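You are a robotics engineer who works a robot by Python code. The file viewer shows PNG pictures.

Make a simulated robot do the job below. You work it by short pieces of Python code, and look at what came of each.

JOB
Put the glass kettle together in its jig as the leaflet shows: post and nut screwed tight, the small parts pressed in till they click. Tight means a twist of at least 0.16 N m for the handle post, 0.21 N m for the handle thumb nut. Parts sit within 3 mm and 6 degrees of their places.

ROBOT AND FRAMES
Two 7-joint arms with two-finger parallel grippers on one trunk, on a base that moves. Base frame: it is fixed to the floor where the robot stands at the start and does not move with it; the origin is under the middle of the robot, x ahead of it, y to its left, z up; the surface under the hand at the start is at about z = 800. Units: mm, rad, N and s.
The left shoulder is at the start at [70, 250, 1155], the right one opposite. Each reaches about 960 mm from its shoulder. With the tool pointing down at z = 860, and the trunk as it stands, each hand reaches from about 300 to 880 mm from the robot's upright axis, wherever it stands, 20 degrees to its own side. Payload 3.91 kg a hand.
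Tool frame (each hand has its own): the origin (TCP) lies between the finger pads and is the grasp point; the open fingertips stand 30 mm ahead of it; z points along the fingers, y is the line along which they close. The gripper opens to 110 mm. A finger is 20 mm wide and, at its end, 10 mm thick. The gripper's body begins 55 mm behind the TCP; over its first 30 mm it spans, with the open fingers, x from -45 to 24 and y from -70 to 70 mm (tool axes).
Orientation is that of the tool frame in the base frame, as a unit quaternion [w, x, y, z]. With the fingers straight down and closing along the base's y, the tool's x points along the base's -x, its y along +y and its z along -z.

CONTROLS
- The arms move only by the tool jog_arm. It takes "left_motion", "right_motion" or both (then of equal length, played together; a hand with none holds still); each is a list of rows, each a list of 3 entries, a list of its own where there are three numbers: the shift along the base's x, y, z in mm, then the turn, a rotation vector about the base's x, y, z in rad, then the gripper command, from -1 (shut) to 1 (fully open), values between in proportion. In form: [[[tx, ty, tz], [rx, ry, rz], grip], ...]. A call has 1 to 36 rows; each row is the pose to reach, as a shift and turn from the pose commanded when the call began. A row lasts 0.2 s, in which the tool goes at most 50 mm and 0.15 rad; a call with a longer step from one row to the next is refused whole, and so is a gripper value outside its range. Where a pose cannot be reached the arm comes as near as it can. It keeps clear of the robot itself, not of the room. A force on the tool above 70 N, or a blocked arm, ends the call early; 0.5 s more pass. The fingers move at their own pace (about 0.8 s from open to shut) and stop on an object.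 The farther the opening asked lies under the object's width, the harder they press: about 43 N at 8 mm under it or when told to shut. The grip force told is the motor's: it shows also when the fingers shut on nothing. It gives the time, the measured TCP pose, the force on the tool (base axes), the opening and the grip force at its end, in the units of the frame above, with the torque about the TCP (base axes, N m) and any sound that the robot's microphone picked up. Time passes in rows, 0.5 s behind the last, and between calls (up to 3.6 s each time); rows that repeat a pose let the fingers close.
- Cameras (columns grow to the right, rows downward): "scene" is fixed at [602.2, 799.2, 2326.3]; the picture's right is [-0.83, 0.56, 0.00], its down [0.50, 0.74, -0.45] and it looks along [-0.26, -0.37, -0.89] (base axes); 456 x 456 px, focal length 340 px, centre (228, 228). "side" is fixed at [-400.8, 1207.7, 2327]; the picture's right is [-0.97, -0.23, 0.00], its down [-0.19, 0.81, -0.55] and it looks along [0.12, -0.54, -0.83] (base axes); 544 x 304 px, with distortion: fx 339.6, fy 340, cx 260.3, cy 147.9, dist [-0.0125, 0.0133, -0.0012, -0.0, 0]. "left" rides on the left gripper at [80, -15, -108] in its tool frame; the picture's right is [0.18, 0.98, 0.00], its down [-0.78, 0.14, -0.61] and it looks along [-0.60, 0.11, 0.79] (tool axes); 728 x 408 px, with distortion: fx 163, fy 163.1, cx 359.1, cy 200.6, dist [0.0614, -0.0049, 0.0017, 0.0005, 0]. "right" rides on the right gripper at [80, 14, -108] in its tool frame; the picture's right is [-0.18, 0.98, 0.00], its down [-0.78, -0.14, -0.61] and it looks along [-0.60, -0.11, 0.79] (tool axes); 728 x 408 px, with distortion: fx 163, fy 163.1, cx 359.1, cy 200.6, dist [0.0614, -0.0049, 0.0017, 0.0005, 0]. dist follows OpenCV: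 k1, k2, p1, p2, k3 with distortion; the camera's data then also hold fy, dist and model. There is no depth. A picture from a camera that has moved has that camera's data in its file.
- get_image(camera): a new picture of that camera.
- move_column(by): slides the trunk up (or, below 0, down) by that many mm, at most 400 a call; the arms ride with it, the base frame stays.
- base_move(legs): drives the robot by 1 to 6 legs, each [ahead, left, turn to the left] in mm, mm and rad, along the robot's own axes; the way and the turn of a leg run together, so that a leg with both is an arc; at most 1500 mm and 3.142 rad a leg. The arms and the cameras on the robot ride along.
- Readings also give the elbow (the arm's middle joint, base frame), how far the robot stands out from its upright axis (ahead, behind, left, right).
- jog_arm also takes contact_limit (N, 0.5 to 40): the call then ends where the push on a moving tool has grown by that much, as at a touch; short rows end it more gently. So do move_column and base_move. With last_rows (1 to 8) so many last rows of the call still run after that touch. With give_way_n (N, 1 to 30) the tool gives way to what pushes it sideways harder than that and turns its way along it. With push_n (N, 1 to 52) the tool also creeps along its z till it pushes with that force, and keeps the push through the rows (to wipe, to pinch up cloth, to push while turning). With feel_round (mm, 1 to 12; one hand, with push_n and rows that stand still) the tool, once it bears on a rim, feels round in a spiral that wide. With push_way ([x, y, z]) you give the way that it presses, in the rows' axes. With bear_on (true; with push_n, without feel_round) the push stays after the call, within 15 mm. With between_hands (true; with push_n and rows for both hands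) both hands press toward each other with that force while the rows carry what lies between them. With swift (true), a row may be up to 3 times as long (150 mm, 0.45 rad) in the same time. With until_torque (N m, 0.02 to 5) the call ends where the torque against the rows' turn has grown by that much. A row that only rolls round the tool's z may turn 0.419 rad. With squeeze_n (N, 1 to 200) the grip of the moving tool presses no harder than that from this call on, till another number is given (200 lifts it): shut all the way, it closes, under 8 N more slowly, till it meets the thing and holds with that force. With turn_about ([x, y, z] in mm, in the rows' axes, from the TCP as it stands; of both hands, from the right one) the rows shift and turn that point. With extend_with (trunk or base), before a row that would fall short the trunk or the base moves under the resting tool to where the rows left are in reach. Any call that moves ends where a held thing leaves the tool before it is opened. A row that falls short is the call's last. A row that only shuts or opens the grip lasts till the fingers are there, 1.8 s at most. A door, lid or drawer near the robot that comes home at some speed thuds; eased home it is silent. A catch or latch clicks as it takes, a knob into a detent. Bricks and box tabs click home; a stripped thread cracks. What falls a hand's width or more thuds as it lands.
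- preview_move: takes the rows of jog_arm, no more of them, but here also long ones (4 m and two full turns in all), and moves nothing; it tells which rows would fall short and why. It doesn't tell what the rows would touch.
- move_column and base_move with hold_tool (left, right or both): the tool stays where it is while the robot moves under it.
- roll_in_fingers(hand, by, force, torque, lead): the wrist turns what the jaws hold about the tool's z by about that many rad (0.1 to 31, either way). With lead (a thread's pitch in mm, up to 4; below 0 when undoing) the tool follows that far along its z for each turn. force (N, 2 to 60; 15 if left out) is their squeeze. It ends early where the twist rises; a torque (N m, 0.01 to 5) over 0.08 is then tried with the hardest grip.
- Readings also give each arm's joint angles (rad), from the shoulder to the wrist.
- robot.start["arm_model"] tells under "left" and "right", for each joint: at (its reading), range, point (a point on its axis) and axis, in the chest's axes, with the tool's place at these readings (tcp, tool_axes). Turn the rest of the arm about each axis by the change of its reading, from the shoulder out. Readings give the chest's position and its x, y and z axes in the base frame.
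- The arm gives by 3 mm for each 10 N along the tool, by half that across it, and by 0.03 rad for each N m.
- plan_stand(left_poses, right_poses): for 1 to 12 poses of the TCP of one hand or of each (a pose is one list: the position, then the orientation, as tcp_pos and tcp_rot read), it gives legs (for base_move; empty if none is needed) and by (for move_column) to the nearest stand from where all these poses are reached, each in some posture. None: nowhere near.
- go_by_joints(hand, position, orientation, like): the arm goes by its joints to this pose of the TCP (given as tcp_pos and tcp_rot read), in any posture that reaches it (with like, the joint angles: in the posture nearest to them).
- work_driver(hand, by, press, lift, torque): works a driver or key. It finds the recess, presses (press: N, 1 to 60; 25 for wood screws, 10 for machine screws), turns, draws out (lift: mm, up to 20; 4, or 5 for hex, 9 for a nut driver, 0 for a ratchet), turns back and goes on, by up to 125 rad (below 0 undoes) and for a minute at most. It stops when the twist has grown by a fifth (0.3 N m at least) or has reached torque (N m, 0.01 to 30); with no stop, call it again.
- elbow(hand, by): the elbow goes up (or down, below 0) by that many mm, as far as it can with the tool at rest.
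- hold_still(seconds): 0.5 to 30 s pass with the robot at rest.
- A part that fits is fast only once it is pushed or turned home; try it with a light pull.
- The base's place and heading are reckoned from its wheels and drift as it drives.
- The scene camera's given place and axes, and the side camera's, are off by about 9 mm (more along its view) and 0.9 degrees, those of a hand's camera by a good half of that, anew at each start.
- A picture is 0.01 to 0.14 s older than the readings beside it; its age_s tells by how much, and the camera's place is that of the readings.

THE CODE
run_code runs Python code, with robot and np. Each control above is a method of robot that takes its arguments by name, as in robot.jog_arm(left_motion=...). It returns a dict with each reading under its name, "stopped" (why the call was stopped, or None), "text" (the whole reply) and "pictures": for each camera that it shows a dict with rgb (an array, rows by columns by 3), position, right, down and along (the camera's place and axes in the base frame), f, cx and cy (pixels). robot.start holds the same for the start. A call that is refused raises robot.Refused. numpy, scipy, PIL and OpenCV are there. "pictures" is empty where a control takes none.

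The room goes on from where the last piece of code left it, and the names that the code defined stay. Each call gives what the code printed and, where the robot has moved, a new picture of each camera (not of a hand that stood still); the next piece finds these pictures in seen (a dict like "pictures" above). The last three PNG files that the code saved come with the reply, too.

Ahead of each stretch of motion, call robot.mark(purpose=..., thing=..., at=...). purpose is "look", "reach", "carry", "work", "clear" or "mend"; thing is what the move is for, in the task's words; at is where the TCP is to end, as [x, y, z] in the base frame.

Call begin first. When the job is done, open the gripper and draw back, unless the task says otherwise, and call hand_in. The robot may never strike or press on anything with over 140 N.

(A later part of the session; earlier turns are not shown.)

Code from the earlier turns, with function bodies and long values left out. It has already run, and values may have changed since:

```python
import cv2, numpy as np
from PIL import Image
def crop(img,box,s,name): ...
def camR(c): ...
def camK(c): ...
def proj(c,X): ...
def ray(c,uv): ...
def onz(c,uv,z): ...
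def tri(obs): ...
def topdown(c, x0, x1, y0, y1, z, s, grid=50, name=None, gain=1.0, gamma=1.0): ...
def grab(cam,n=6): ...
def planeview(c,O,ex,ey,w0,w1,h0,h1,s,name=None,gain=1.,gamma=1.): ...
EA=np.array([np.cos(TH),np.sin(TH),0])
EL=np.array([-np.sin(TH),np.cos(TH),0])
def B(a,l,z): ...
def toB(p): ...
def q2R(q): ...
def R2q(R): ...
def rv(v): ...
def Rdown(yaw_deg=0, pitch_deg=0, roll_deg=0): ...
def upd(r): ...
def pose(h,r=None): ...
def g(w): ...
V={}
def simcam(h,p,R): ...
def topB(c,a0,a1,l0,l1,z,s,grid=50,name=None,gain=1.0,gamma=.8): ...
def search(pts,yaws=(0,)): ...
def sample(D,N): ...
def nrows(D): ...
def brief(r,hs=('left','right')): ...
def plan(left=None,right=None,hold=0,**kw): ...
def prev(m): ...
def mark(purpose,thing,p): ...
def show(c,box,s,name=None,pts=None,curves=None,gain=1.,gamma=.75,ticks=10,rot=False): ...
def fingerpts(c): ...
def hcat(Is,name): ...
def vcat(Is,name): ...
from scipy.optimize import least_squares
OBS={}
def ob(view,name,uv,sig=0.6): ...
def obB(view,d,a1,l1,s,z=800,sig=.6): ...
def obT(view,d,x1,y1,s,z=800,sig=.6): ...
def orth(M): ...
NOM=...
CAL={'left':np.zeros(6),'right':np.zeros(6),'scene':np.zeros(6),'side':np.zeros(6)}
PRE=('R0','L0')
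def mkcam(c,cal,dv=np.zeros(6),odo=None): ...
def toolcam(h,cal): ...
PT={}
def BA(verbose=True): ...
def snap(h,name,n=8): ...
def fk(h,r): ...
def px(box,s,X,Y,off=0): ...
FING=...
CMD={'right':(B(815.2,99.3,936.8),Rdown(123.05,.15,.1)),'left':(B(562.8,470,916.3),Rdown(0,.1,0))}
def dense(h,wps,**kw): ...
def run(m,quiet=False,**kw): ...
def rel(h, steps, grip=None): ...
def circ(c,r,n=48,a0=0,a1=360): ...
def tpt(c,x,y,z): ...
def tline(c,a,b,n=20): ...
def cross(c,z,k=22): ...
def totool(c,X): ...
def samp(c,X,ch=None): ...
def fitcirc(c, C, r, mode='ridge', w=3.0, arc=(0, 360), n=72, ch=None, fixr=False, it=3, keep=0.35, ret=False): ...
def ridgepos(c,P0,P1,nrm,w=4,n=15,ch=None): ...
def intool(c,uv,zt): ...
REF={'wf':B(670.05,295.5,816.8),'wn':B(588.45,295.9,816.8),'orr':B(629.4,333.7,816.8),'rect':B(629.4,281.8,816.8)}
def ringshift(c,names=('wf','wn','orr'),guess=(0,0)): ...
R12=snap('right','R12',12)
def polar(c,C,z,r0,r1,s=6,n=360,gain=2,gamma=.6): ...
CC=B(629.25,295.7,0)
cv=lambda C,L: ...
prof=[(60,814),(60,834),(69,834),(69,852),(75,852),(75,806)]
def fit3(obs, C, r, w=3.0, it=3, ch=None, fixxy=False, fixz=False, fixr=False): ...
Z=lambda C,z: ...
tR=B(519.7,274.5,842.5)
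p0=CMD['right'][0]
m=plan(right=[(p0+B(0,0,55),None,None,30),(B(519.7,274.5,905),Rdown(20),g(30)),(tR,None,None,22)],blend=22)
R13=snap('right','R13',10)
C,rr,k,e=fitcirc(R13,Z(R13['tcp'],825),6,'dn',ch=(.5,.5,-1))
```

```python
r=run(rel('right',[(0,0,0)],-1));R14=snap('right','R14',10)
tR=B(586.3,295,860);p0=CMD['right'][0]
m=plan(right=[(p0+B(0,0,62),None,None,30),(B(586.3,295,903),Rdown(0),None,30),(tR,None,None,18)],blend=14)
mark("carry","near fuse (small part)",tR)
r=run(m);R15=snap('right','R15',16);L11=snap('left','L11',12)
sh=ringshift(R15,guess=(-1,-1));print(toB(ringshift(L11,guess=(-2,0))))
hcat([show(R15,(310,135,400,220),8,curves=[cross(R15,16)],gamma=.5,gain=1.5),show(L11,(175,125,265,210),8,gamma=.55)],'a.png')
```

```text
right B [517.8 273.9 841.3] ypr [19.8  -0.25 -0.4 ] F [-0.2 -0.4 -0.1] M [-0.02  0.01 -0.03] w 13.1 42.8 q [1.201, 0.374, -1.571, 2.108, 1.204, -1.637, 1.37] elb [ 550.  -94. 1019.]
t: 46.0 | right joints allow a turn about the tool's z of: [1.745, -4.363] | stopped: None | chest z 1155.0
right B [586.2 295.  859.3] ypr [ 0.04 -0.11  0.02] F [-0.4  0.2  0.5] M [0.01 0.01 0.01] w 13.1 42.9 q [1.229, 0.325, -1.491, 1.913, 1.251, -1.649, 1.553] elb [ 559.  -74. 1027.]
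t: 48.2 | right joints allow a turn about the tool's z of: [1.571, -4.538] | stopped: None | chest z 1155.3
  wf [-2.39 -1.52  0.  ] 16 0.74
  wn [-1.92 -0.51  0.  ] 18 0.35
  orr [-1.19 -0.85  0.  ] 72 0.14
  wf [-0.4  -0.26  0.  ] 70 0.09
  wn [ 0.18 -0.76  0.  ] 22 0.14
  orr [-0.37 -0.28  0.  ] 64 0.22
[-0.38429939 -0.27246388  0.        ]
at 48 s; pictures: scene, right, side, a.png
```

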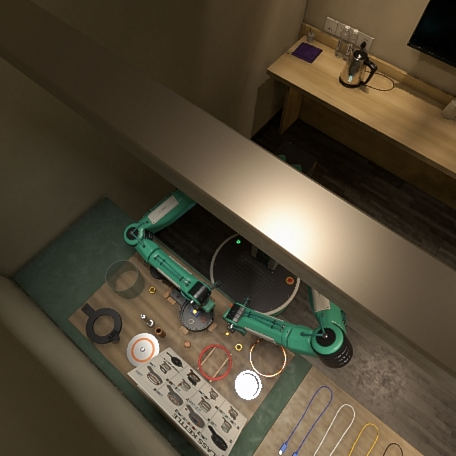

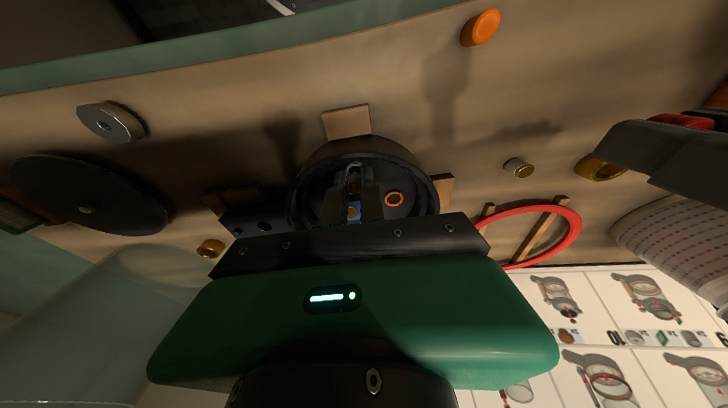

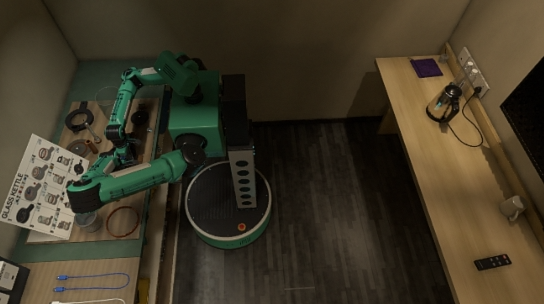

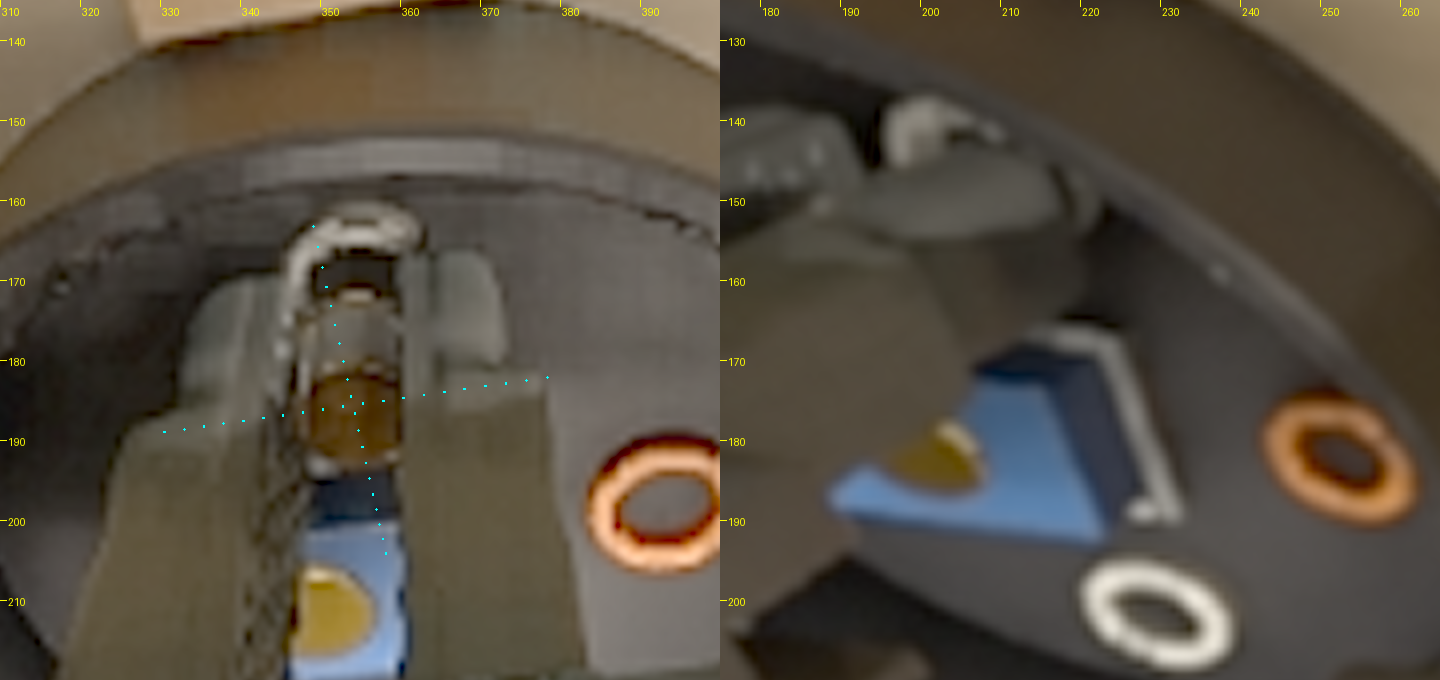

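```python
print(intool(R15,[(354.2,187.3)],16).round(2), intool(R15,[(354.5,171.2)],35.2).round(2))
C,rr,k,e=fitcirc(R15,REF['wn']+B(-1.3,-.8,0),9.1,w=3.5,arc=(140,300),fixr=True,ch=(1,1,1));print(toB(C),k,e)
part=tpt(R15,-1.8,0,35.2);print('need',toB(C-part).round(2),toB(REF['wn']+sh-part).round(2))
```

```text
[-1.73 -0.29 16.  ] [ 4.36  0.69 35.2 ]
[586.96777198 295.05508938 816.8       ] 44 0.23963926383559198
need [-0.96  0.09 -7.3 ] [-0.66  0.08 -7.3 ]
at 48 s; pictures: none, as the robot has not moved
```

```python
def press(h,d,depth,F,first=3.,step=2.):
    zs=np.arange(first,depth+1e-6,step)
    return run(rel(h,[(d[0],d[1],-z) for z in zs]),contact_limit=F)
mark("work","near fuse (small part)",pose('right')[0]+B(-1,0,-11))
r=press('right',(-1,.1),25,25);R16=snap('right','R16',16)
sh=ringshift(R16,('orr',),guess=(-1,-1));print('need',toB(REF['wn']+sh-tpt(R16,-2,0,35.2)).round(2))
show(R16,(320,145,390,210),8,'a.png',gamma=.5,gain=1.5)
```

```text
right B [584.9 296.3 850.2] ypr [ 0.16 -0.02 -0.11] F [-1.1 -0.9  2.5] M [ 0.    0.   -0.02] w 13.1 42.7 q [1.213, 0.323, -1.496, 1.908, 1.236, -1.644, 1.55] elb [ 559.  -74. 1021.]
t: 50.9 | right joints allow a turn about the tool's z of: [1.571, -4.538] | stopped in row 11 (right hand): the force on the tool changed by as much as was asked; the commanded pose now lies on the row's line, as far along as the tool got | stopped: stopped in row 11 (right hand): the force on the tool changed by as much as was asked; the commanded pose now lies on the row's line, as far along as the tool got | chest z 1155.0
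  orr [-1.94 -0.14  0.  ] 72 0.12
need [-0.38 -0.43  1.8 ]
at 51 s; pictures: scene, right, side, a.png
```

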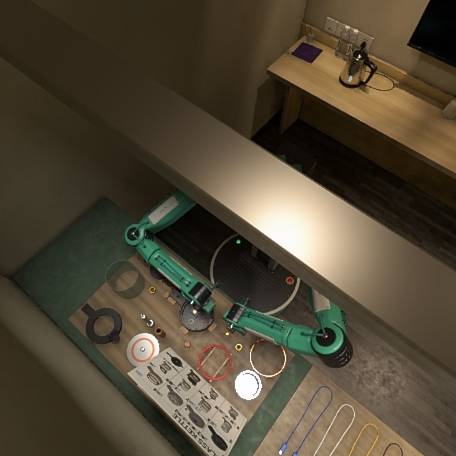

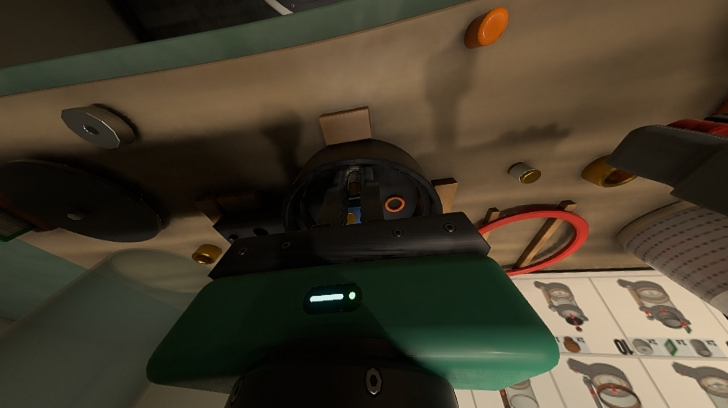

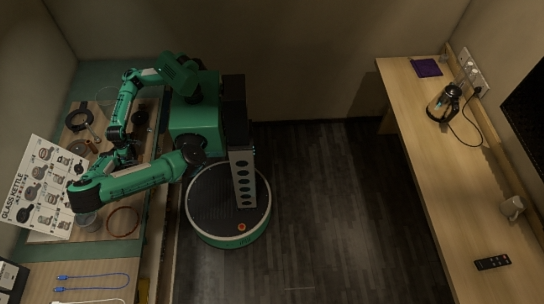

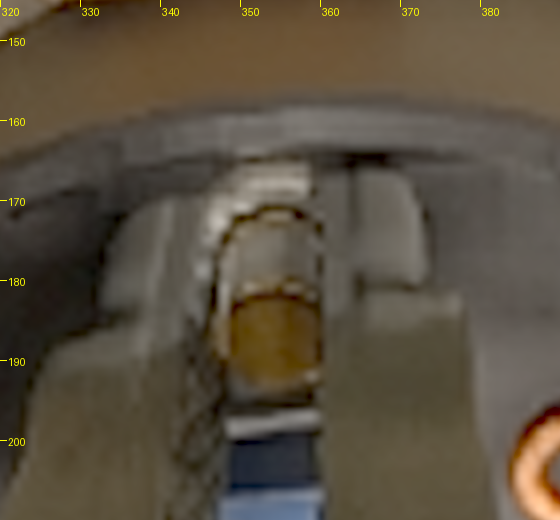

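```python
def track(c0,c1,X,half=9):
    # follow patches round 3D points X (as placed in c0) into c1 by flat warping
    out=[]
    for P_ in X:
        A=np.asarray(planeview(c0,P_,-EL,EA,-half,half,-half,half,3,gain=1.5),np.float32)
        Bm=np.asarray(planeview(c1,P_,-EL,EA,-half-6,half+6,-half-6,half+6,3,gain=1.5),np.float32)
        s=cv2.matchTemplate(Bm,A,cv2.TM_CCOEFF_NORMED);_,mx,_,(i,j)=cv2.minMaxLoc(s)
        if mx<.8 or not(0<i<s.shape[1]-1 and 0<j<s.shape[0]-1): out.append(None);continue
        di=.5*(s[j,i-1]-s[j,i+1])/(s[j,i-1]-2*s[j,i]+s[j,i+1]);dj=.5*(s[j-1,i]-s[j+1,i])/(s[j-1,i]-2*s[j,i]+s[j+1,i])
        out.append(proj(c1,P_-EL*((i+di)/3-6)-EA*((j+dj)/3-6)))
    return out
def resect(c,X,UV,sr=2.,sp=3.):
    X=np.array([x for x,u in zip(X,UV) if u is not None]);U=np.array([u for u in UV if u is not None])
    f=lambda d:np.r_[((proj(mkcam(c,CAL[c['hand']],d),X)-U)/.3).ravel(),d[:3]/sp,d[3:]/sr]
    s=least_squares(f,np.zeros(6),loss='soft_l1');return s.x,len(X),np.abs(s.fun[:-6]).mean()*.3
X=[PT['nut'],PT['lamp'],PT['f1'],REF['orr'],B(530,277,816),B(530,317,816),PT['peg'],B(650,392,816),B(610,392,816)]
uv=track(R15,R16,X);d,n,e=resect(R16,X,uv);print(toB(d[:3]).round(2),d[3:].round(1),n,e,'true move',toB(R16['tcp']+d[:3]-R15['tcp']).round(2))
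uv=track(R14,R15,[PT['nut'],PT['lamp'],B(530,277,816),PT['peg']]);print(uv)
```

```text
[ 0.14 -0.66  0.97] [ 1.4  1.8 -1.6] 8 0.1163803193379751 true move [-1.16  0.64 -8.13]
[None, array([483.83163578,  29.89917132]), None, None]
at 51 s; pictures: none, as the robot has not moved
```

```python
r=run(rel('right',[(0,0,0)]*4),push_n=25,feel_round=2);R17=snap('right','R17',16)
uv=track(R16,R17,X);d,n,e=resect(R17,X,uv);print(n,e,'true move',toB(R17['tcp']+d[:3]-R16['tcp']).round(2))
hcat([show(R16,(320,145,390,210),8,gamma=.5,gain=1.5),show(R17,(320,145,390,210),8,gamma=.5,gain=1.5)],'a.png')
```

```text
right B [585.1 295.2 850.7] ypr [-0.88  0.34 -0.04] F [ 2.8 -3.4  9.3] M [-0.11 -0.04  0.05] w 13.0 43.1 q [1.187, 0.319, -1.47, 1.911, 1.21, -1.67, 1.564] elb [ 555.  -73. 1011.]
t: 67.8 | right joints allow a turn about the tool's z of: [1.571, -4.538] | the right tool went since the first touch: [-0.5, 0.0, 0.0] | stopped: None | chest z 1155.3
9 0.18619310136000422 true move [-0.76 -0.08 -0.34]
at 68 s; pictures: scene, side, a.png
```

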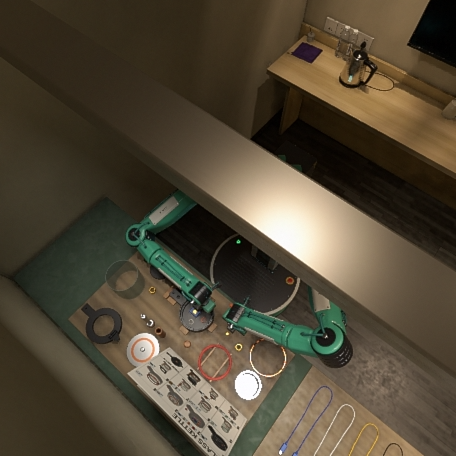

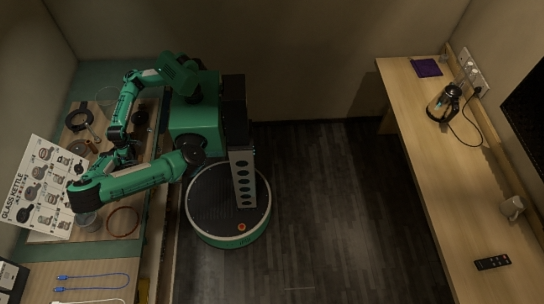

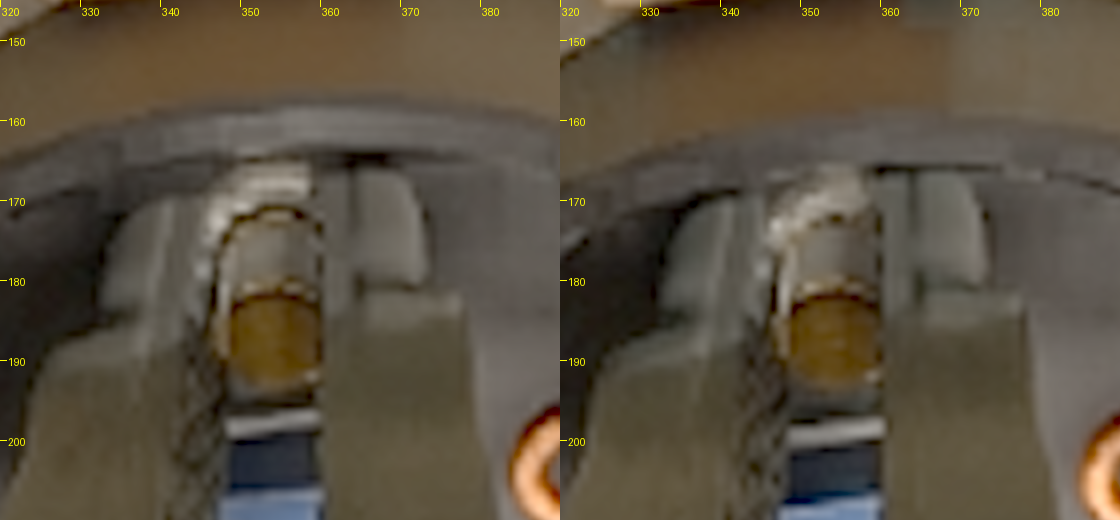

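```python
Is=[]
for c in(R14,R17):
    Is.append(vcat([topB(c,495,537,90,132,822.5,8,grid=10,gain=2),topB(c,490,520,367,409,823.6,8,grid=10,gain=1.5)],None))
hcat(Is,'a.png')
for c in(R13,R14,R15,R16,R17,V['L2'],V['R0']):
    C1,r1,k1,e1=fitcirc(c,PT['nut'],13,'abs',w=3.5);C2,r2,k2,e2=fitcirc(c,PT['lamp'],6.8,'abs',w=3,ch=(1,.5,-1))
    C3,r3,k3,e3=fitcirc(c,PT['nut'],3.2,'abs',w=2.5)
    print(toB(c['tcp']).round(1),toB(C1).round(1),round(r1,1),k1,toB(C3).round(1),round(r3,1),k3,toB(C2).round(1),round(r2,1),k2,np.linalg.norm(C1-C2).round(2))
```

```text
[517.7 273.9 841.1] [515.2 112.2 822.5] 13.6 71 [515.1 112.7 822.5] 2.8 59 [504.3 387.6 823.6] 6.9 67 275.66
[517.8 273.9 841.3] [515.1 112.5 822.5] 13.6 70 [515.1 112.9 822.5] 2.9 63 [504.2 387.7 823.6] 6.9 69 275.44
[586.2 295.  859.3] [513.9 112.4 822.5] 13.6 38 [513.6 111.2 822.5] 2.2 19 [503.2 388.5 823.6] 6.9 72 276.34
[584.9 296.3 850.2] [514.1 114.1 822.5] 13.6 44 [513.7 111.8 822.5] 2.0 19 [502.9 388.3 823.6] 6.8 72 274.39
[585.1 295.2 850.7] [515.1 112.1 822.5] 13.7 37 [514.9 112.3 822.5] 3.3 22 [503.9 387.8 823.6] 6.9 72 275.89
[562.3 469.4 916.8] [510.1 110.7 822.5] 19.7 10 [517.9 112.4 822.5] 2.2 35 [504.6 388.4 823.6] 6.8 72 277.7
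[ 494.   -78.  1143.5] [515.5 111.3 822.5] 13.0 69 [515.5 111.4 822.5] 3.4 66 [503.6 389.2 823.6] 8.5 22 278.17
at 68 s; pictures: a.png
```

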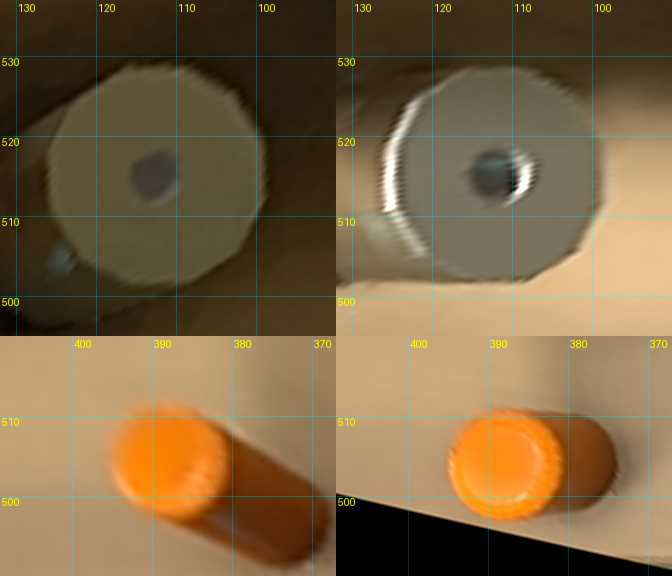

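```python
r=run(rel('right',[(0,0,0)]*6),push_n=36);R18=snap('right','R18',16)
uv=track(R17,R18,X);d,n,e=resect(R18,X,uv);print(n,e,'true move',toB(R18['tcp']+d[:3]-R17['tcp']).round(2))
hcat([show(R17,(320,145,390,210),7,gamma=.5,gain=1.5),show(R18,(320,145,390,210),7,gamma=.5,gain=1.5)],'a.png')
```

```text
right B [585.2 295.3 850.6] ypr [-0.07  0.34 -0.05] F [ 1.1 -6.5 35.2] M [-0.12  0.09 -0.06] w 13.0 42.6 q [1.185, 0.318, -1.47, 1.906, 1.208, -1.669, 1.546] elb [ 555.  -72. 1014.]
t: 69.2 | right joints allow a turn about the tool's z of: [1.571, -4.538] | stopped: None | chest z 1156.3
9 0.157524821565192 true move [ 0.13  0.2  -0.19]
at 69 s; pictures: scene, side, a.png
```

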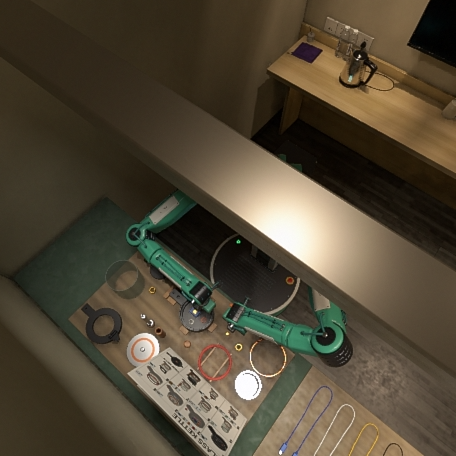

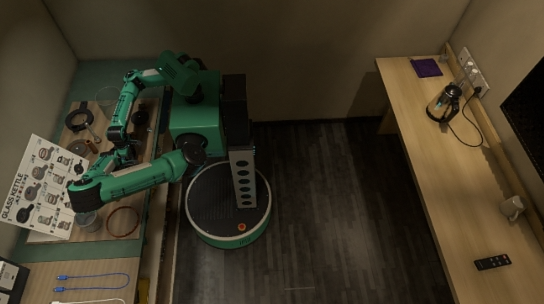

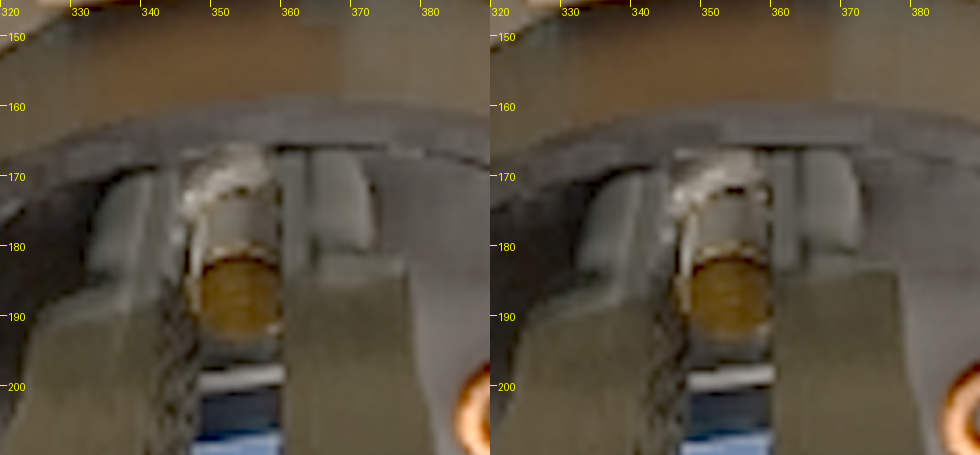

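```python
r=run(rel('right',[(0,0,7),(0,0,13),(0,0,17),(0,0,17.5),(0,0,17.5),(0,0,17.5),(0,0,17.5)]));print(r['right_mean force']);R19=snap('right','R19',16)
uv=track(R18,R19,X);d,n,e=resect(R19,X,uv);print(n,e,'true move',toB(R19['tcp']+d[:3]-R18['tcp']).round(2))
hcat([show(R18,(320,145,390,210),7,gamma=.5,gain=1.5),show(R19,(320,145,390,210),7,gamma=.5,gain=1.5)],'a.png')
```

```text
right B [586.1 295.8 853.8] ypr [ 0.16  0.21 -0.14] F [ 0.2 -0.2  0.1] M [-0.02 -0.   -0.01] w 13.0 42.6 q [1.189, 0.319, -1.464, 1.915, 1.215, -1.676, 1.55] elb [ 554.  -76. 1013.]
t: 70.7 | right joints allow a turn about the tool's z of: [1.571, -4.538] | stopped: None | chest z 1155.4
[0.14, 0.54, -0.21]
9 0.14759513419350867 true move [-0.43  0.09  3.14]
at 71 s; pictures: scene, right, side, a.png
```

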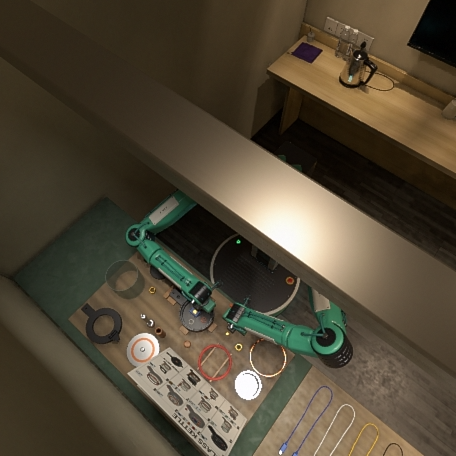

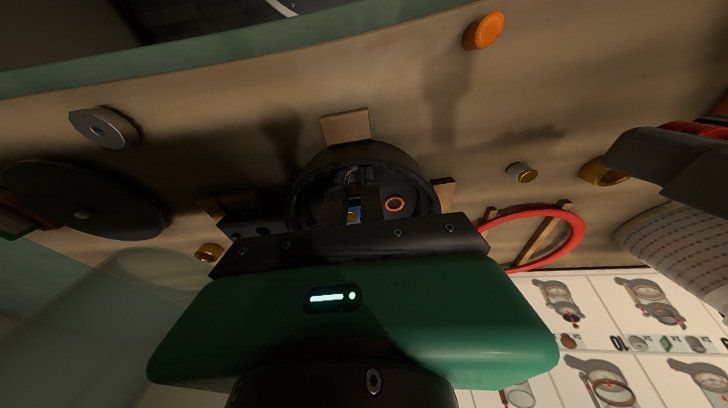

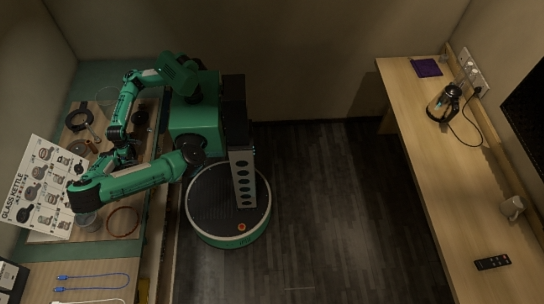

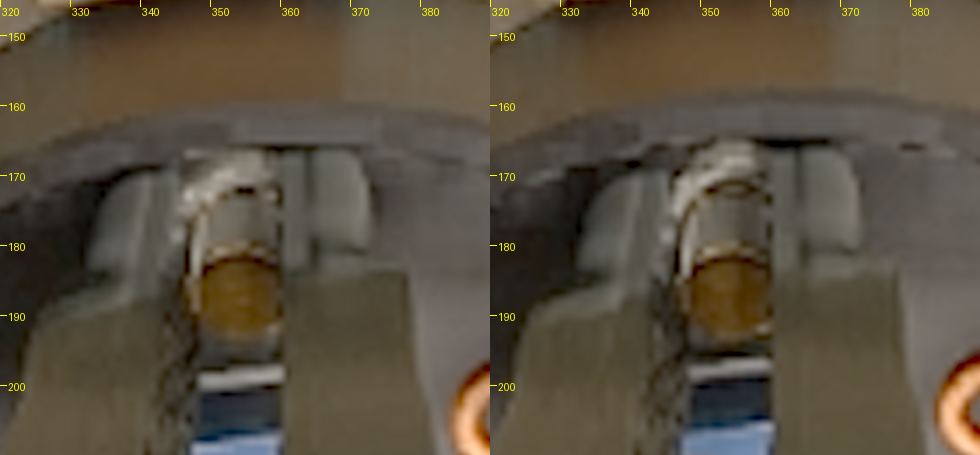

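```python
R6=V['R6']
def vbot(c,Ctop,r,arc,mode,z0,ch=None,w=2.5):
    return fit3([(c,mode,arc)],Z(Ctop,z0),r,w=w,fixxy=True,fixr=True,ch=ch)
for c in(R14,R17,V['L3'],V['L5'],V['L1']):
    C2,r2,k2,e2=fitcirc(c,PT['lamp'],6.8,'abs',w=3,ch=(1,.5,-1));v=toB(c['position']-C2);a=np.degrees(np.arctan2(v[1],v[0]))
    print('lamp',toB(C2).round(1),round(r2,2),'bottom',vbot(c,C2,6.9,(a-50,a+50),'up',806,ch=(0,1,1),w=3),v.round(0))
hcat([show(R6,(370,150,410,190),14,gamma=.6,gain=1.3),show(R6,(340,186,380,226),14,gamma=.6,gain=1.5),show(V['L5'],(190,130,230,170),14,gamma=.6,gain=1.3)],'a.png')
show(R6,(270,95,440,235),8,'b.png',gamma=.5,gain=2,curves=cv(CC+B(-3.3,-.6,0),[(64.3,812.5),(64.3,832),(70.7,832),(70.7,848.5),(76.6,848.5)]))
```

```text
lamp [504.2 387.7 823.6] 6.9 bottom (array([504.25, 387.7 , 807.7 ]), 6.9, [60], 0.1) [ -66. -123.  126.]
lamp [503.9 387.8 823.6] 6.85 bottom (array([503.87, 387.8 , 807.59]), 6.9, [60], 0.1) [  2. -73. 135.]
lamp [505.1 387.6 823.6] 6.78 bottom (array([505.07, 387.63, 808.17]), 6.9, [55], 0.09) [-19.  69. 130.]
lamp [504.  389.1 823.6] 6.81 bottom (array([503.96, 389.07, 808.53]), 6.9, [49], 0.09) [-18.  61. 182.]
lamp [504.6 387.6 823.6] 6.67 bottom (array([504.65, 387.62, 807.5 ]), 6.9, [60], 0.21) [-92. 397. 402.]
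at 71 s; pictures: a.png, b.png
```

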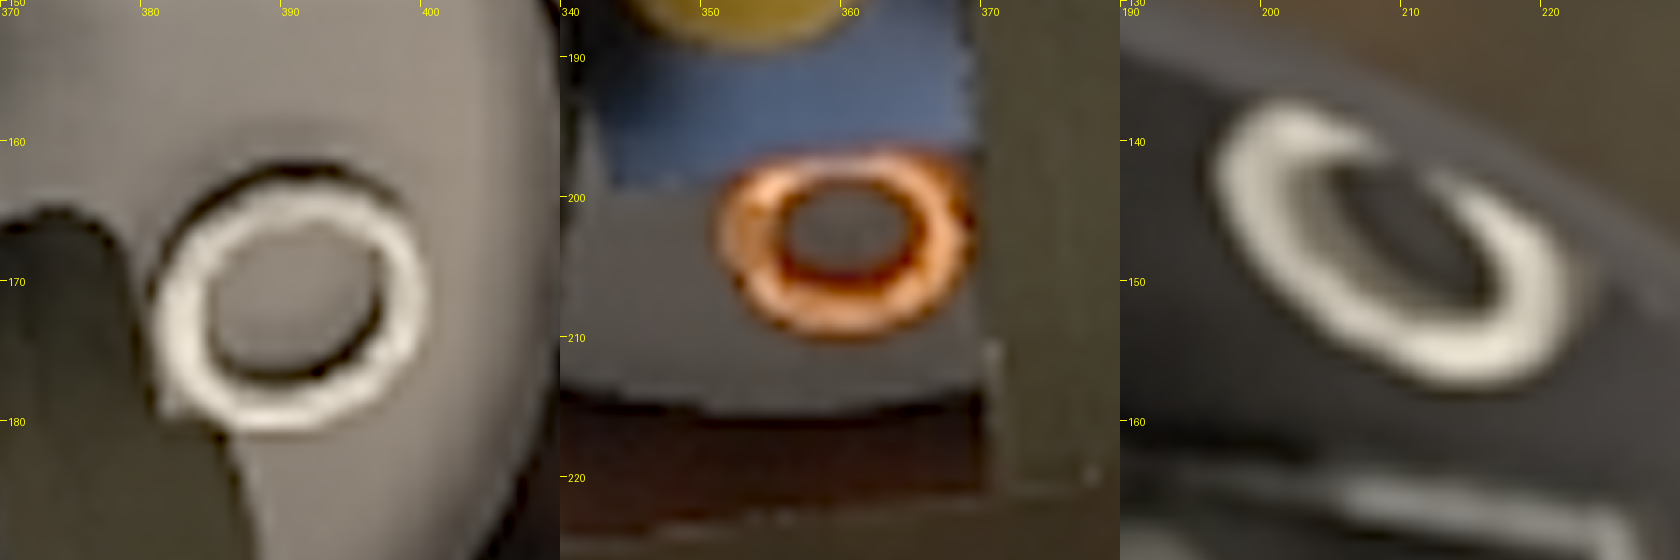

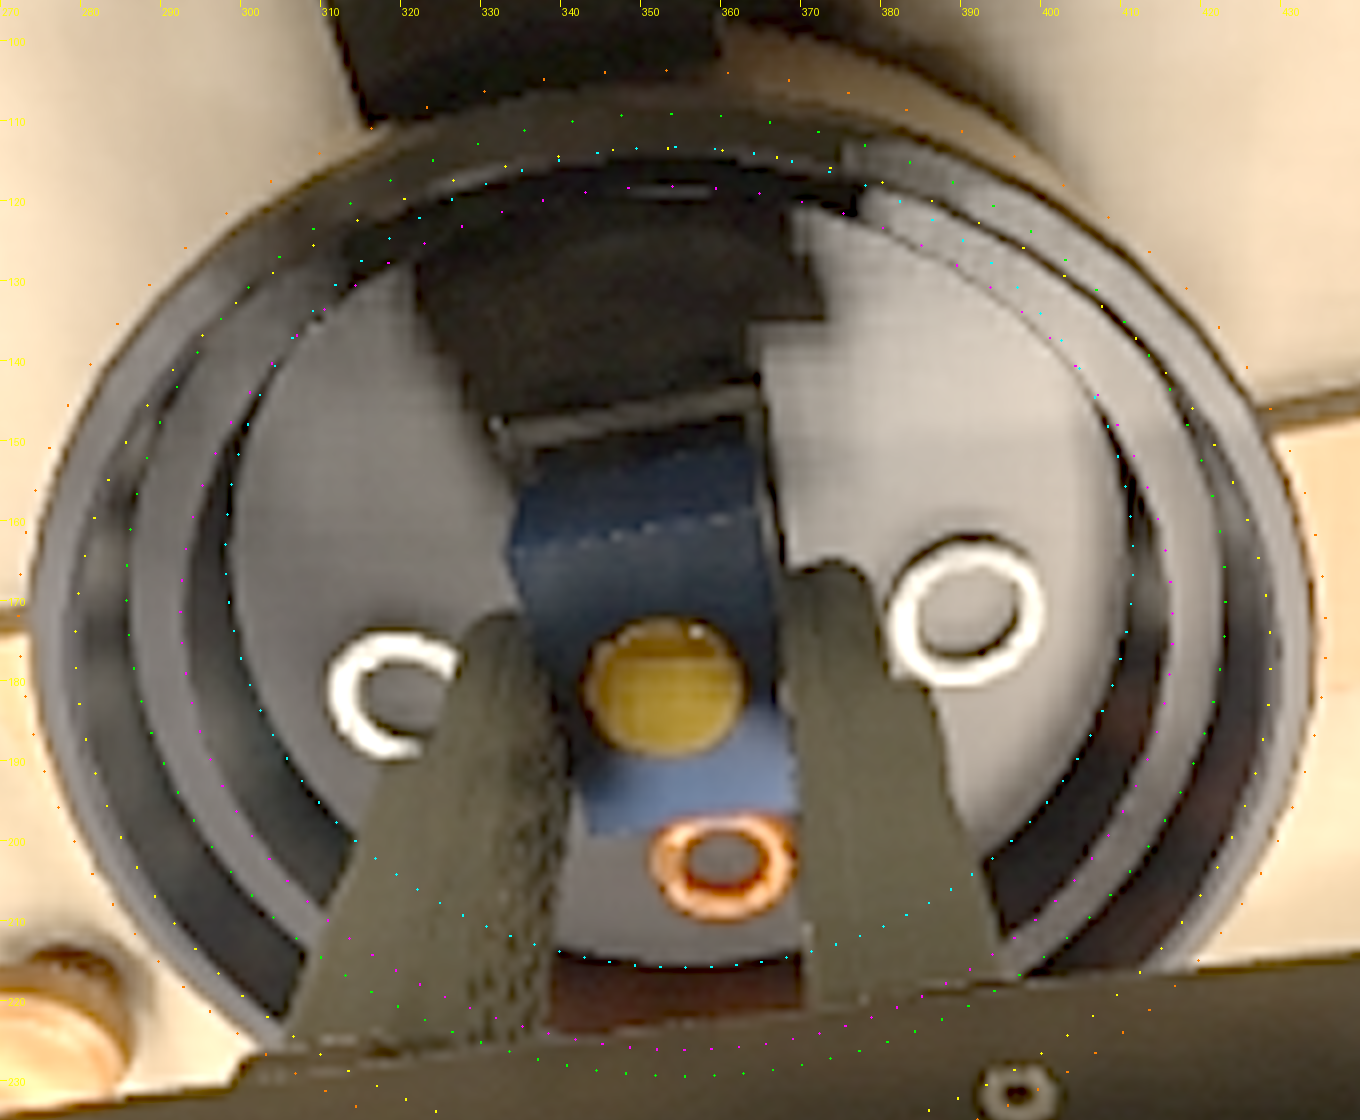

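```python
def tcirc(c,x,y,z,r,n=40): t=np.linspace(0,2*np.pi,n,endpoint=False);return np.array([tpt(c,x+r*np.cos(a),y+r*np.sin(a),z) for a in t])
Is=[]
for c,zt in((R15,42.1),(R16,33.9),(R18,33.5),(R19,36.6)):
    z=c['tcp'][2]-zt
    Co,rr,k,e=fitcirc(c,Z(REF['orr']+B(-1.5,-.5,0),z),9.1,w=4.5,ch=(1,0,0),fixr=True,it=4)
    Cw=Co+REF['wn']-REF['orr']
    C,r2,k2,e2=fitcirc(c,Cw,9.1,w=2.5,arc=(160,280),fixr=True,ch=(1,1,1),n=40)
    Cf,rf,kf,ef=fitcirc(c,tpt(c,-1.7,-.3,15.8),6.5,'abs',w=2,ch=(1,.3,-1.3))
    print('via orange',totool(c,Cw).round(2),'direct',totool(c,C).round(2),k2,'fuse top',totool(c,Cf).round(2),round(rf,2),kf)
    Is.append(show(c,(338,158,370,198),13,gamma=.6,gain=1.5,curves=[circ(Cw,7.5),circ(Cw,10.7),tcirc(c,-1.7,-.3,33.7,6.9),tcirc(c,-1.7,-.3,15.8,6.9)]))
hcat(Is,'a.png')
```

```text
via orange [-8.30e-01  2.00e-02  4.21e+01] direct [-0.75  0.16 42.1 ] 29 fuse top [-2.45 -0.55 15.8 ] 6.11 46
via orange [-2.04 -0.37 33.9 ] direct [-0.56  0.89 33.9 ] 27 fuse top [-2.49 -0.63 15.8 ] 6.04 47
via orange [-3.76 -0.13 33.52] direct [-2.19  1.75 33.51] 16 fuse top [-2.01 -0.13 15.8 ] 6.61 42
via orange [-3.94 -0.18 36.62] direct [-2.29  0.88 36.61] 21 fuse top [-1.82 -0.85 15.8 ] 6.02 39
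at 71 s; pictures: a.png
```

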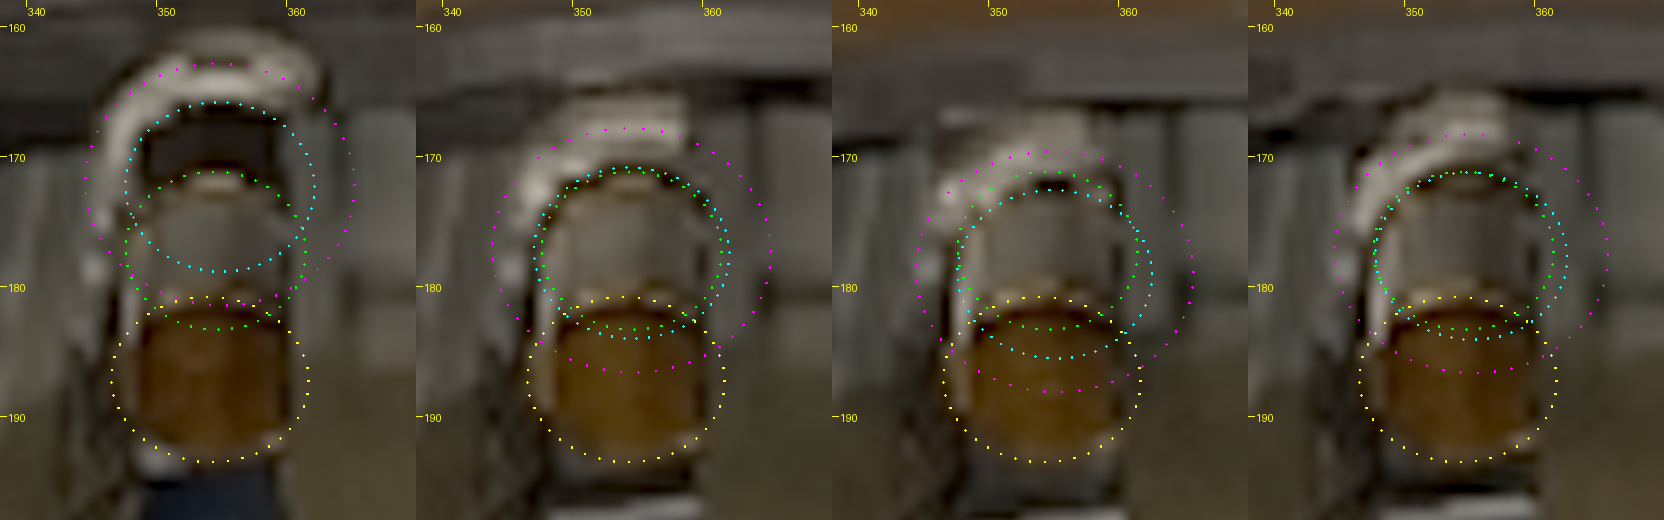

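```python
def auto(vn,name,C,r,mode,w=3,ch=None,mink=30,sig=.3,fixr=False,arc=(0,360)):
    c=V[vn];uv=proj(c,C)
    if not(8<uv[0]<720 and 8<uv[1]<400):return
    try:C2,rr,k,e=fitcirc(c,C,r,mode,w=w,ch=ch,fixr=fixr,it=4,arc=arc)
    except Exception:return
    ok=k>=mink and abs(rr-r)<.6
    if ok:ob(vn,name,proj(c,C2),sig)
    return (vn,toB(C2)[:2].round(1).tolist(),round(rr,1),k,ok)
for vn in('L2','L3','L5','L11','R13','R14','R15','R16','R18','R19','R1','L1'): print('lamp',auto(vn,'lamp',PT['lamp'],6.85,'abs',ch=(1,.5,-1),mink=55))
for vn in('R0','R13','R14','R15','R16','R18','R19'): print('nut',auto(vn,'nut',PT['nut'],13.6,'abs',mink=36,sig=.5))
for vn in('R12','L11','L10','R15','R16','R18','R19'):
    print([auto(vn,n+'2',REF[n]+B(-1.2,-.5,0),9.1,'ridge',w=4.5,ch=(1,0,0),mink=55,fixr=True) for n in('orr','wf','wn')])
for vn in('R7',):print([auto(vn,n,REF[n]+B(-2,-.5,0),9.1,'ridge',w=4.5,ch=(1,0,0),mink=55,fixr=True) for n in('orr','wf','wn')])
hcat([topB(V[k],520,560,268,328,819,5,grid=10) for k in('R15','L11','R12','R0','L2')],'a.png')
hcat([topB(V[k],600,660,365,405,819,6,grid=10) for k in('R15','L11','R19','L2','R1')]+[topB(V[k],590,630,430,470,825.5,6,grid=10) for k in('R15',)],'b.png')
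```

```text
lamp ('L2', [504.6, 388.4], np.float64(6.8), 71, np.True_)
lamp ('L3', [505.1, 387.6], np.float64(6.8), 72, np.True_)
lamp ('L5', [504.0, 389.1], np.float64(6.8), 72, np.True_)
lamp ('L11', [504.6, 388.9], np.float64(6.9), 72, np.True_)
lamp ('R13', [504.2, 387.6], np.float64(6.9), 68, np.True_)
lamp ('R14', [504.2, 387.7], np.float64(6.9), 69, np.True_)
lamp ('R15', [503.2, 388.5], np.float64(6.9), 72, np.True_)
lamp ('R16', [502.9, 388.3], np.float64(6.8), 72, np.True_)
lamp ('R18', [503.8, 387.9], np.float64(6.8), 72, np.True_)
lamp ('R19', [505.1, 388.1], np.float64(6.8), 72, np.True_)
lamp ('R1', [504.7, 387.7], np.float64(6.2), 62, np.False_)
lamp ('L1', [504.7, 387.6], np.float64(6.7), 66, np.True_)
nut ('R0', [515.5, 111.3], np.float64(13.0), 66, np.False_)
nut ('R13', [515.2, 112.2], np.float64(13.6), 68, np.True_)
nut ('R14', [515.1, 112.5], np.float64(13.7), 70, np.True_)
nut ('R15', [513.9, 112.4], np.float64(13.6), 36, np.True_)
nut ('R16', [514.1, 114.1], np.float64(13.6), 39, np.True_)
nut ('R18', [515.2, 111.9], np.float64(13.7), 33, False)
nut ('R19', [516.7, 111.4], np.float64(13.3), 35, False)
[('R12', [628.7, 333.8], 9.1, 70, True), ('R12', [669.5, 295.7], 9.1, 37, False), ('R12', [586.9, 296.4], 9.1, 71, True)]
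[('L11', [629.0, 333.4], 9.1, 64, True), ('L11', [669.7, 295.2], 9.1, 70, True), ('L11', [588.6, 295.1], 9.1, 22, False)]
[('L10', [628.6, 333.5], 9.1, 60, True), ('L10', [669.5, 295.6], 9.1, 68, True), ('L10', [587.7, 295.8], 9.1, 51, False)]
[('R15', [628.2, 332.9], 9.1, 72, True), ('R15', [667.7, 294.0], 9.1, 13, False), ('R15', [586.5, 295.4], 9.1, 18, False)]
[('R16', [627.5, 333.6], 9.1, 72, True), ('R16', [667.5, 300.8], 9.1, 16, False), ('R16', [585.3, 297.0], 9.1, 22, False)]
[('R18', [630.3, 333.0], 9.1, 72, True), ('R18', [669.3, 294.8], 9.1, 10, False), ('R18', [587.4, 297.6], 9.1, 19, False)]
[('R19', [631.5, 333.4], 9.1, 72, True), ('R19', [673.6, 292.6], 9.1, 11, False), ('R19', [588.8, 296.6], 9.1, 19, False)]
[('R7', [627.4, 332.4], 9.1, 64, True), ('R7', [667.7, 294.9], 9.1, 32, False), ('R7', [586.2, 295.4], 9.1, 72, True)]
at 71 s; pictures: a.png, b.png
```

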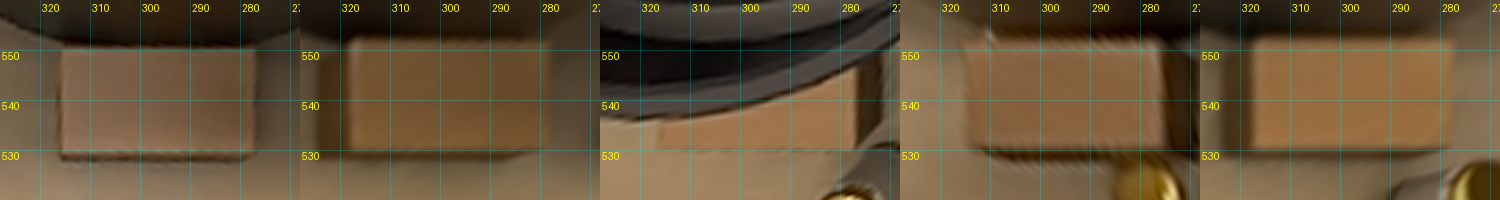

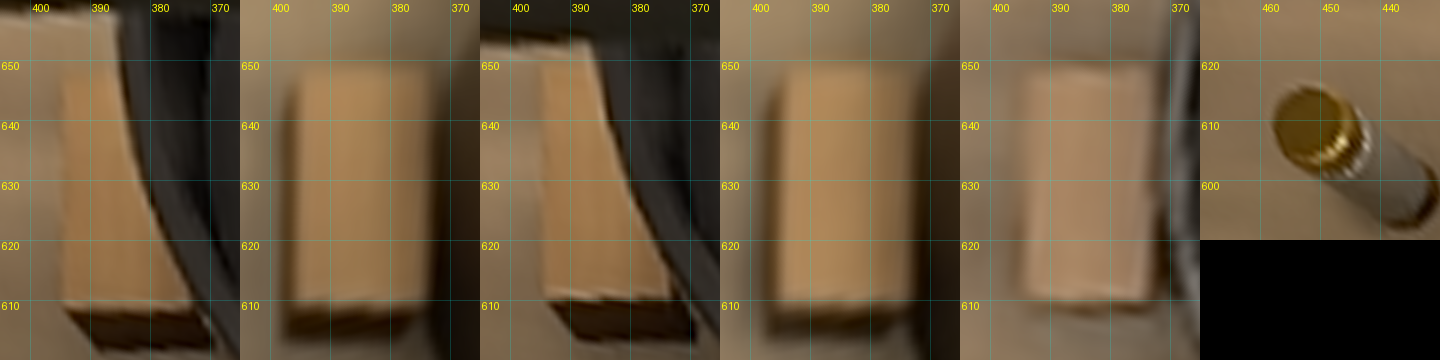

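```python
for n in('orr2','wf2','wn2'):
    for v in('R18','R19'): OBS.get(n,{}).pop(v,None)
def obP(view,name,a,l,z,sig=.5): ob(view,name,proj(V[view],B(a,l,z)),sig)
for vn,(x1,x2,y) in dict(R15=(60,255,152),L11=(349-300,549-300,150),R12=(657-600,856-600,150),R0=(976-900,1161-900,148),L2=(1254-1200,1452-1200,148)).items():
    if vn!='R0': obP(vn,'j1',560-y/5,328-x1/5,819)
    obP(vn,'j2',560-y/5,328-x2/5,819)
for vn,(x,y) in dict(R15=(62,306),L11=(296-240,305),R19=(544-480,299),L2=(781-720,304),R1=(1024-960,300)).items(): obP(vn,'j3',660-y/6,405-x/6,819)
obP('R15','f1',630-126/6,470-(1312-1200)/6,825.5)
for vn in('L2','R1','R12','R0'): 
    pass
import inspect
def BA(verbose=True,sp=1.2,sr=2.,only=None):
    names=[n for n in OBS if len(OBS[n])>=2];views=sorted({v for n in names for v in OBS[n]});hv=[v for v in views if V[v]['hand'] in NOM]
    X0=np.array([PT[n] if n in PT else tri([(V[v],o[0]) for v,o in OBS[n].items()])[0] for n in names])
    hs=list(CAL)
    x0=np.r_[np.concatenate([CAL[h] for h in hs]),np.zeros(6),np.zeros(6*len(hv)),X0.ravel()]
    idx={v:[i for i,n in enumerate(names) if v in OBS[n]] for v in views}
    uv={v:np.array([OBS[names[i]][v][0] for i in idx[v]]) for v in views};sg={v:np.array([OBS[names[i]][v][1] for i in idx[v]])[:,None] for v in views}
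    def un(x):
        cal={h:x[6*i:6*i+6] for i,h in enumerate(hs)};odo=x[24:30];dv={v:x[30+6*i:36+6*i] for i,v in enumerate(hv)};X=x[30+6*len(hv):].reshape(-1,3)
        return cal,odo,dv,X,{v:mkcam(V[v],cal[V[v]['hand']],dv.get(v,np.zeros(6)),odo if v in PRE else None) for v in views}
    def f(x):
        cal,odo,dv,X,cs=un(x);o=[((proj(cs[v],X[idx[v]])-uv[v])/sg[v]).ravel() for v in views]
        tc={h:toolcam(h,cal[h]) for h in NOM}
        o+=[(proj(tc[h],np.array(p,float))-q)/.7 for h,p,q in FING]
        o+=[cal[h]/([4,4,4,7,7,7] if h in NOM else [9,9,12,12,12,12]) for h in hs]+[odo/[5,5,.7,.7,.7,8]]+[dv[v]/[sp,sp,sp,sr,sr,sr] for v in hv]
        return np.concatenate(o)
    s=least_squares(f,x0,loss='soft_l1',f_scale=1.5,max_nfev=12);cal,odo,dv,X,cs=un(s.x)
    sd=np.sqrt(np.diag(np.linalg.inv(s.jac.T@s.jac)))
    CAL.update(cal);PT.update(zip(names,X))
    for v in V:
        c=cs[v] if v in cs else mkcam(V[v],cal[V[v]['hand']])
        V[v].update({k:c[k] for k in('position','right','down','along')});V[v]['dv']=dv.get(v,np.zeros(6))
    if verbose:
        for i,h in enumerate(hs[:2]):print(h,cal[h].round(1),'+-',sd[6*i:6*i+6].round(1))
        print({v:toB(d[:3]).round(1).tolist() for v,d in dv.items()})
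        for i,n in enumerate(names):
            if only is None or n in only:print(n,toB(X[i]).round(1),sd[30+6*len(hv)+3*i:][:3].round(1),{v:(proj(cs[v],X[i])-o[0]).round(1).tolist() for v,o in OBS[n].items() if np.abs(proj(cs[v],X[i])-o[0]).max()>.9})
BA()
```

```text
Traceback (most recent call last):
  File "code51", line 40, in <module>
    BA()
    ~~^^
  File "code51", line 30, in BA
    sd=np.sqrt(np.diag(np.linalg.inv(s.jac.T@s.jac)))
                       ~~~~~~~~~~~~~^^^^^^^^^^^^^^^
numpy.linalg.LinAlgError: Singular matrix
at 71 s; pictures: none, as the robot has not moved
```

```python
print({n:list(o) for n,o in OBS.items() if n.endswith('2') or n.startswith('j')})
OBS.pop('wf2',None)
PT['orr2']=REF['orr'].copy()
BA()
```

```text
{'f2': ['R1', 'L1', 'R0', 'L0', 'S0', 'L2'], 'orr2': ['R12', 'L11', 'L10', 'R15', 'R16'], 'wn2': ['R12'], 'wf2': ['L11', 'L10'], 'j1': ['R15', 'L11', 'R12', 'L2'], 'j2': ['R15', 'L11', 'R12', 'R0', 'L2'], 'j3': ['R15', 'L11', 'R19', 'L2', 'R1']}
left [ 2.4  1.  -6.1 -0.9 -4.8 -3.2] +- [0.7 0.6 0.9 2.6 3.7 2.3]
right [-2.2  3.9 -0.8  2.1 -1.  -9.6] +- [0.6 0.5 0.7 2.1 2.9 2.4]
{'L0': [-0.1, 0.1, 0.3], 'L1': [-0.2, 0.4, -0.2], 'L10': [-0.1, -0.4, 0.2], 'L11': [-0.1, -0.8, -0.3], 'L2': [0.1, -0.4, -0.3], 'L3': [-0.8, 0.7, 0.1], 'L5': [0.2, -0.3, 2.0], 'R0': [0.1, 0.3, 0.5], 'R1': [-0.2, 0.3, -0.2], 'R12': [0.0, -0.5, -0.8], 'R13': [-0.3, 0.3, -0.0], 'R14': [-0.4, 0.2, 0.1], 'R15': [0.8, -0.1, -0.7], 'R16': [1.0, -0.6, 0.4], 'R18': [0.1, 0.1, 0.0], 'R19': [-1.1, -0.1, -0.1], 'R2': [-0.7, -0.0, -0.8], 'R3': [-0.3, -0.4, -0.1], 'R6': [2.3, 0.5, 0.3], 'R7': [1.3, 0.7, 0.4]}
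wf [669.2 295.5 817.1] [0.6 0.5 0.9] {}
wn [587.8 296.1 817. ] [0.5 0.5 0.9] {}
orr [628.8 333.6 817. ] [0.6 0.5 0.9] {}
rect [628.4 282.  817.2] [0.8 0.6 1.1] {}
nut [515.2 112.  821.9] [0.8 0.8 1. ] {}
peg [579.8  23.1 830.7] [1.1 1.1 1.7] {}
hole [627.9 183.8 836.6] [0.9 0.8 1.2] {}
f1 [609.2 450.3 824.9] [0.7 0.8 1.1] {'L0': [0.1, 1.0]}
f2 [519.5 274.7 824.5] [0.6 0.6 1. ] {}
lamp [504.2 387.8 823.4] [0.5 0.5 0.8] {}
sw [565.8 471.7 817. ] [0.8 0.7 1.7] {}
sleeve [788.  234.9 905.7] [1.  0.9 1.3] {}
cRF [ 488.9 -132.9  805.8] [1.4 2.  2.5] {}
BR [805.5 294.9 814.8] [1.1 0.9 1.6] {'D0': [1.2, 0.4]}
cLF [491.4 724.7 803.2] [1.3 1.4 2.6] {}
tip [787.1 166.4 991.5] [1.3 1.2 1.5] {'S0': [-1.0, -0.5], 'D0': [-2.5, -2.6], 'R2': [0.3, -2.1]}
heat [885.  216.3 826.1] [1.2 1.3 2. ] {}
therm [811.7 102.  823.2] [1.1 1.1 2.6] {}
chole [921.7 -99.7 827.5] [2.5 3.2 4.3] {}
TR [ 956.6  294.8 1073.3] [1.7 1.7 1.8] {}
BL [808.8 714.8 814.1] [1.9 1.8 3.5] {}
TL [ 970.3  724.  1067.5] [ 7.4 11.8  3.7] {}
orr2 [628.7 332.7 816.6] [0.6 0.5 0.9] {}
j1 [530.4 316.  817.8] [0.5 0.5 1. ] {}
j2 [530.3 276.5 818.2] [0.5 0.5 0.9] {}
j3 [609.6 394.4 818. ] [0.7 0.6 1.1] {}
at 71 s; pictures: none, as the robot has not moved
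```

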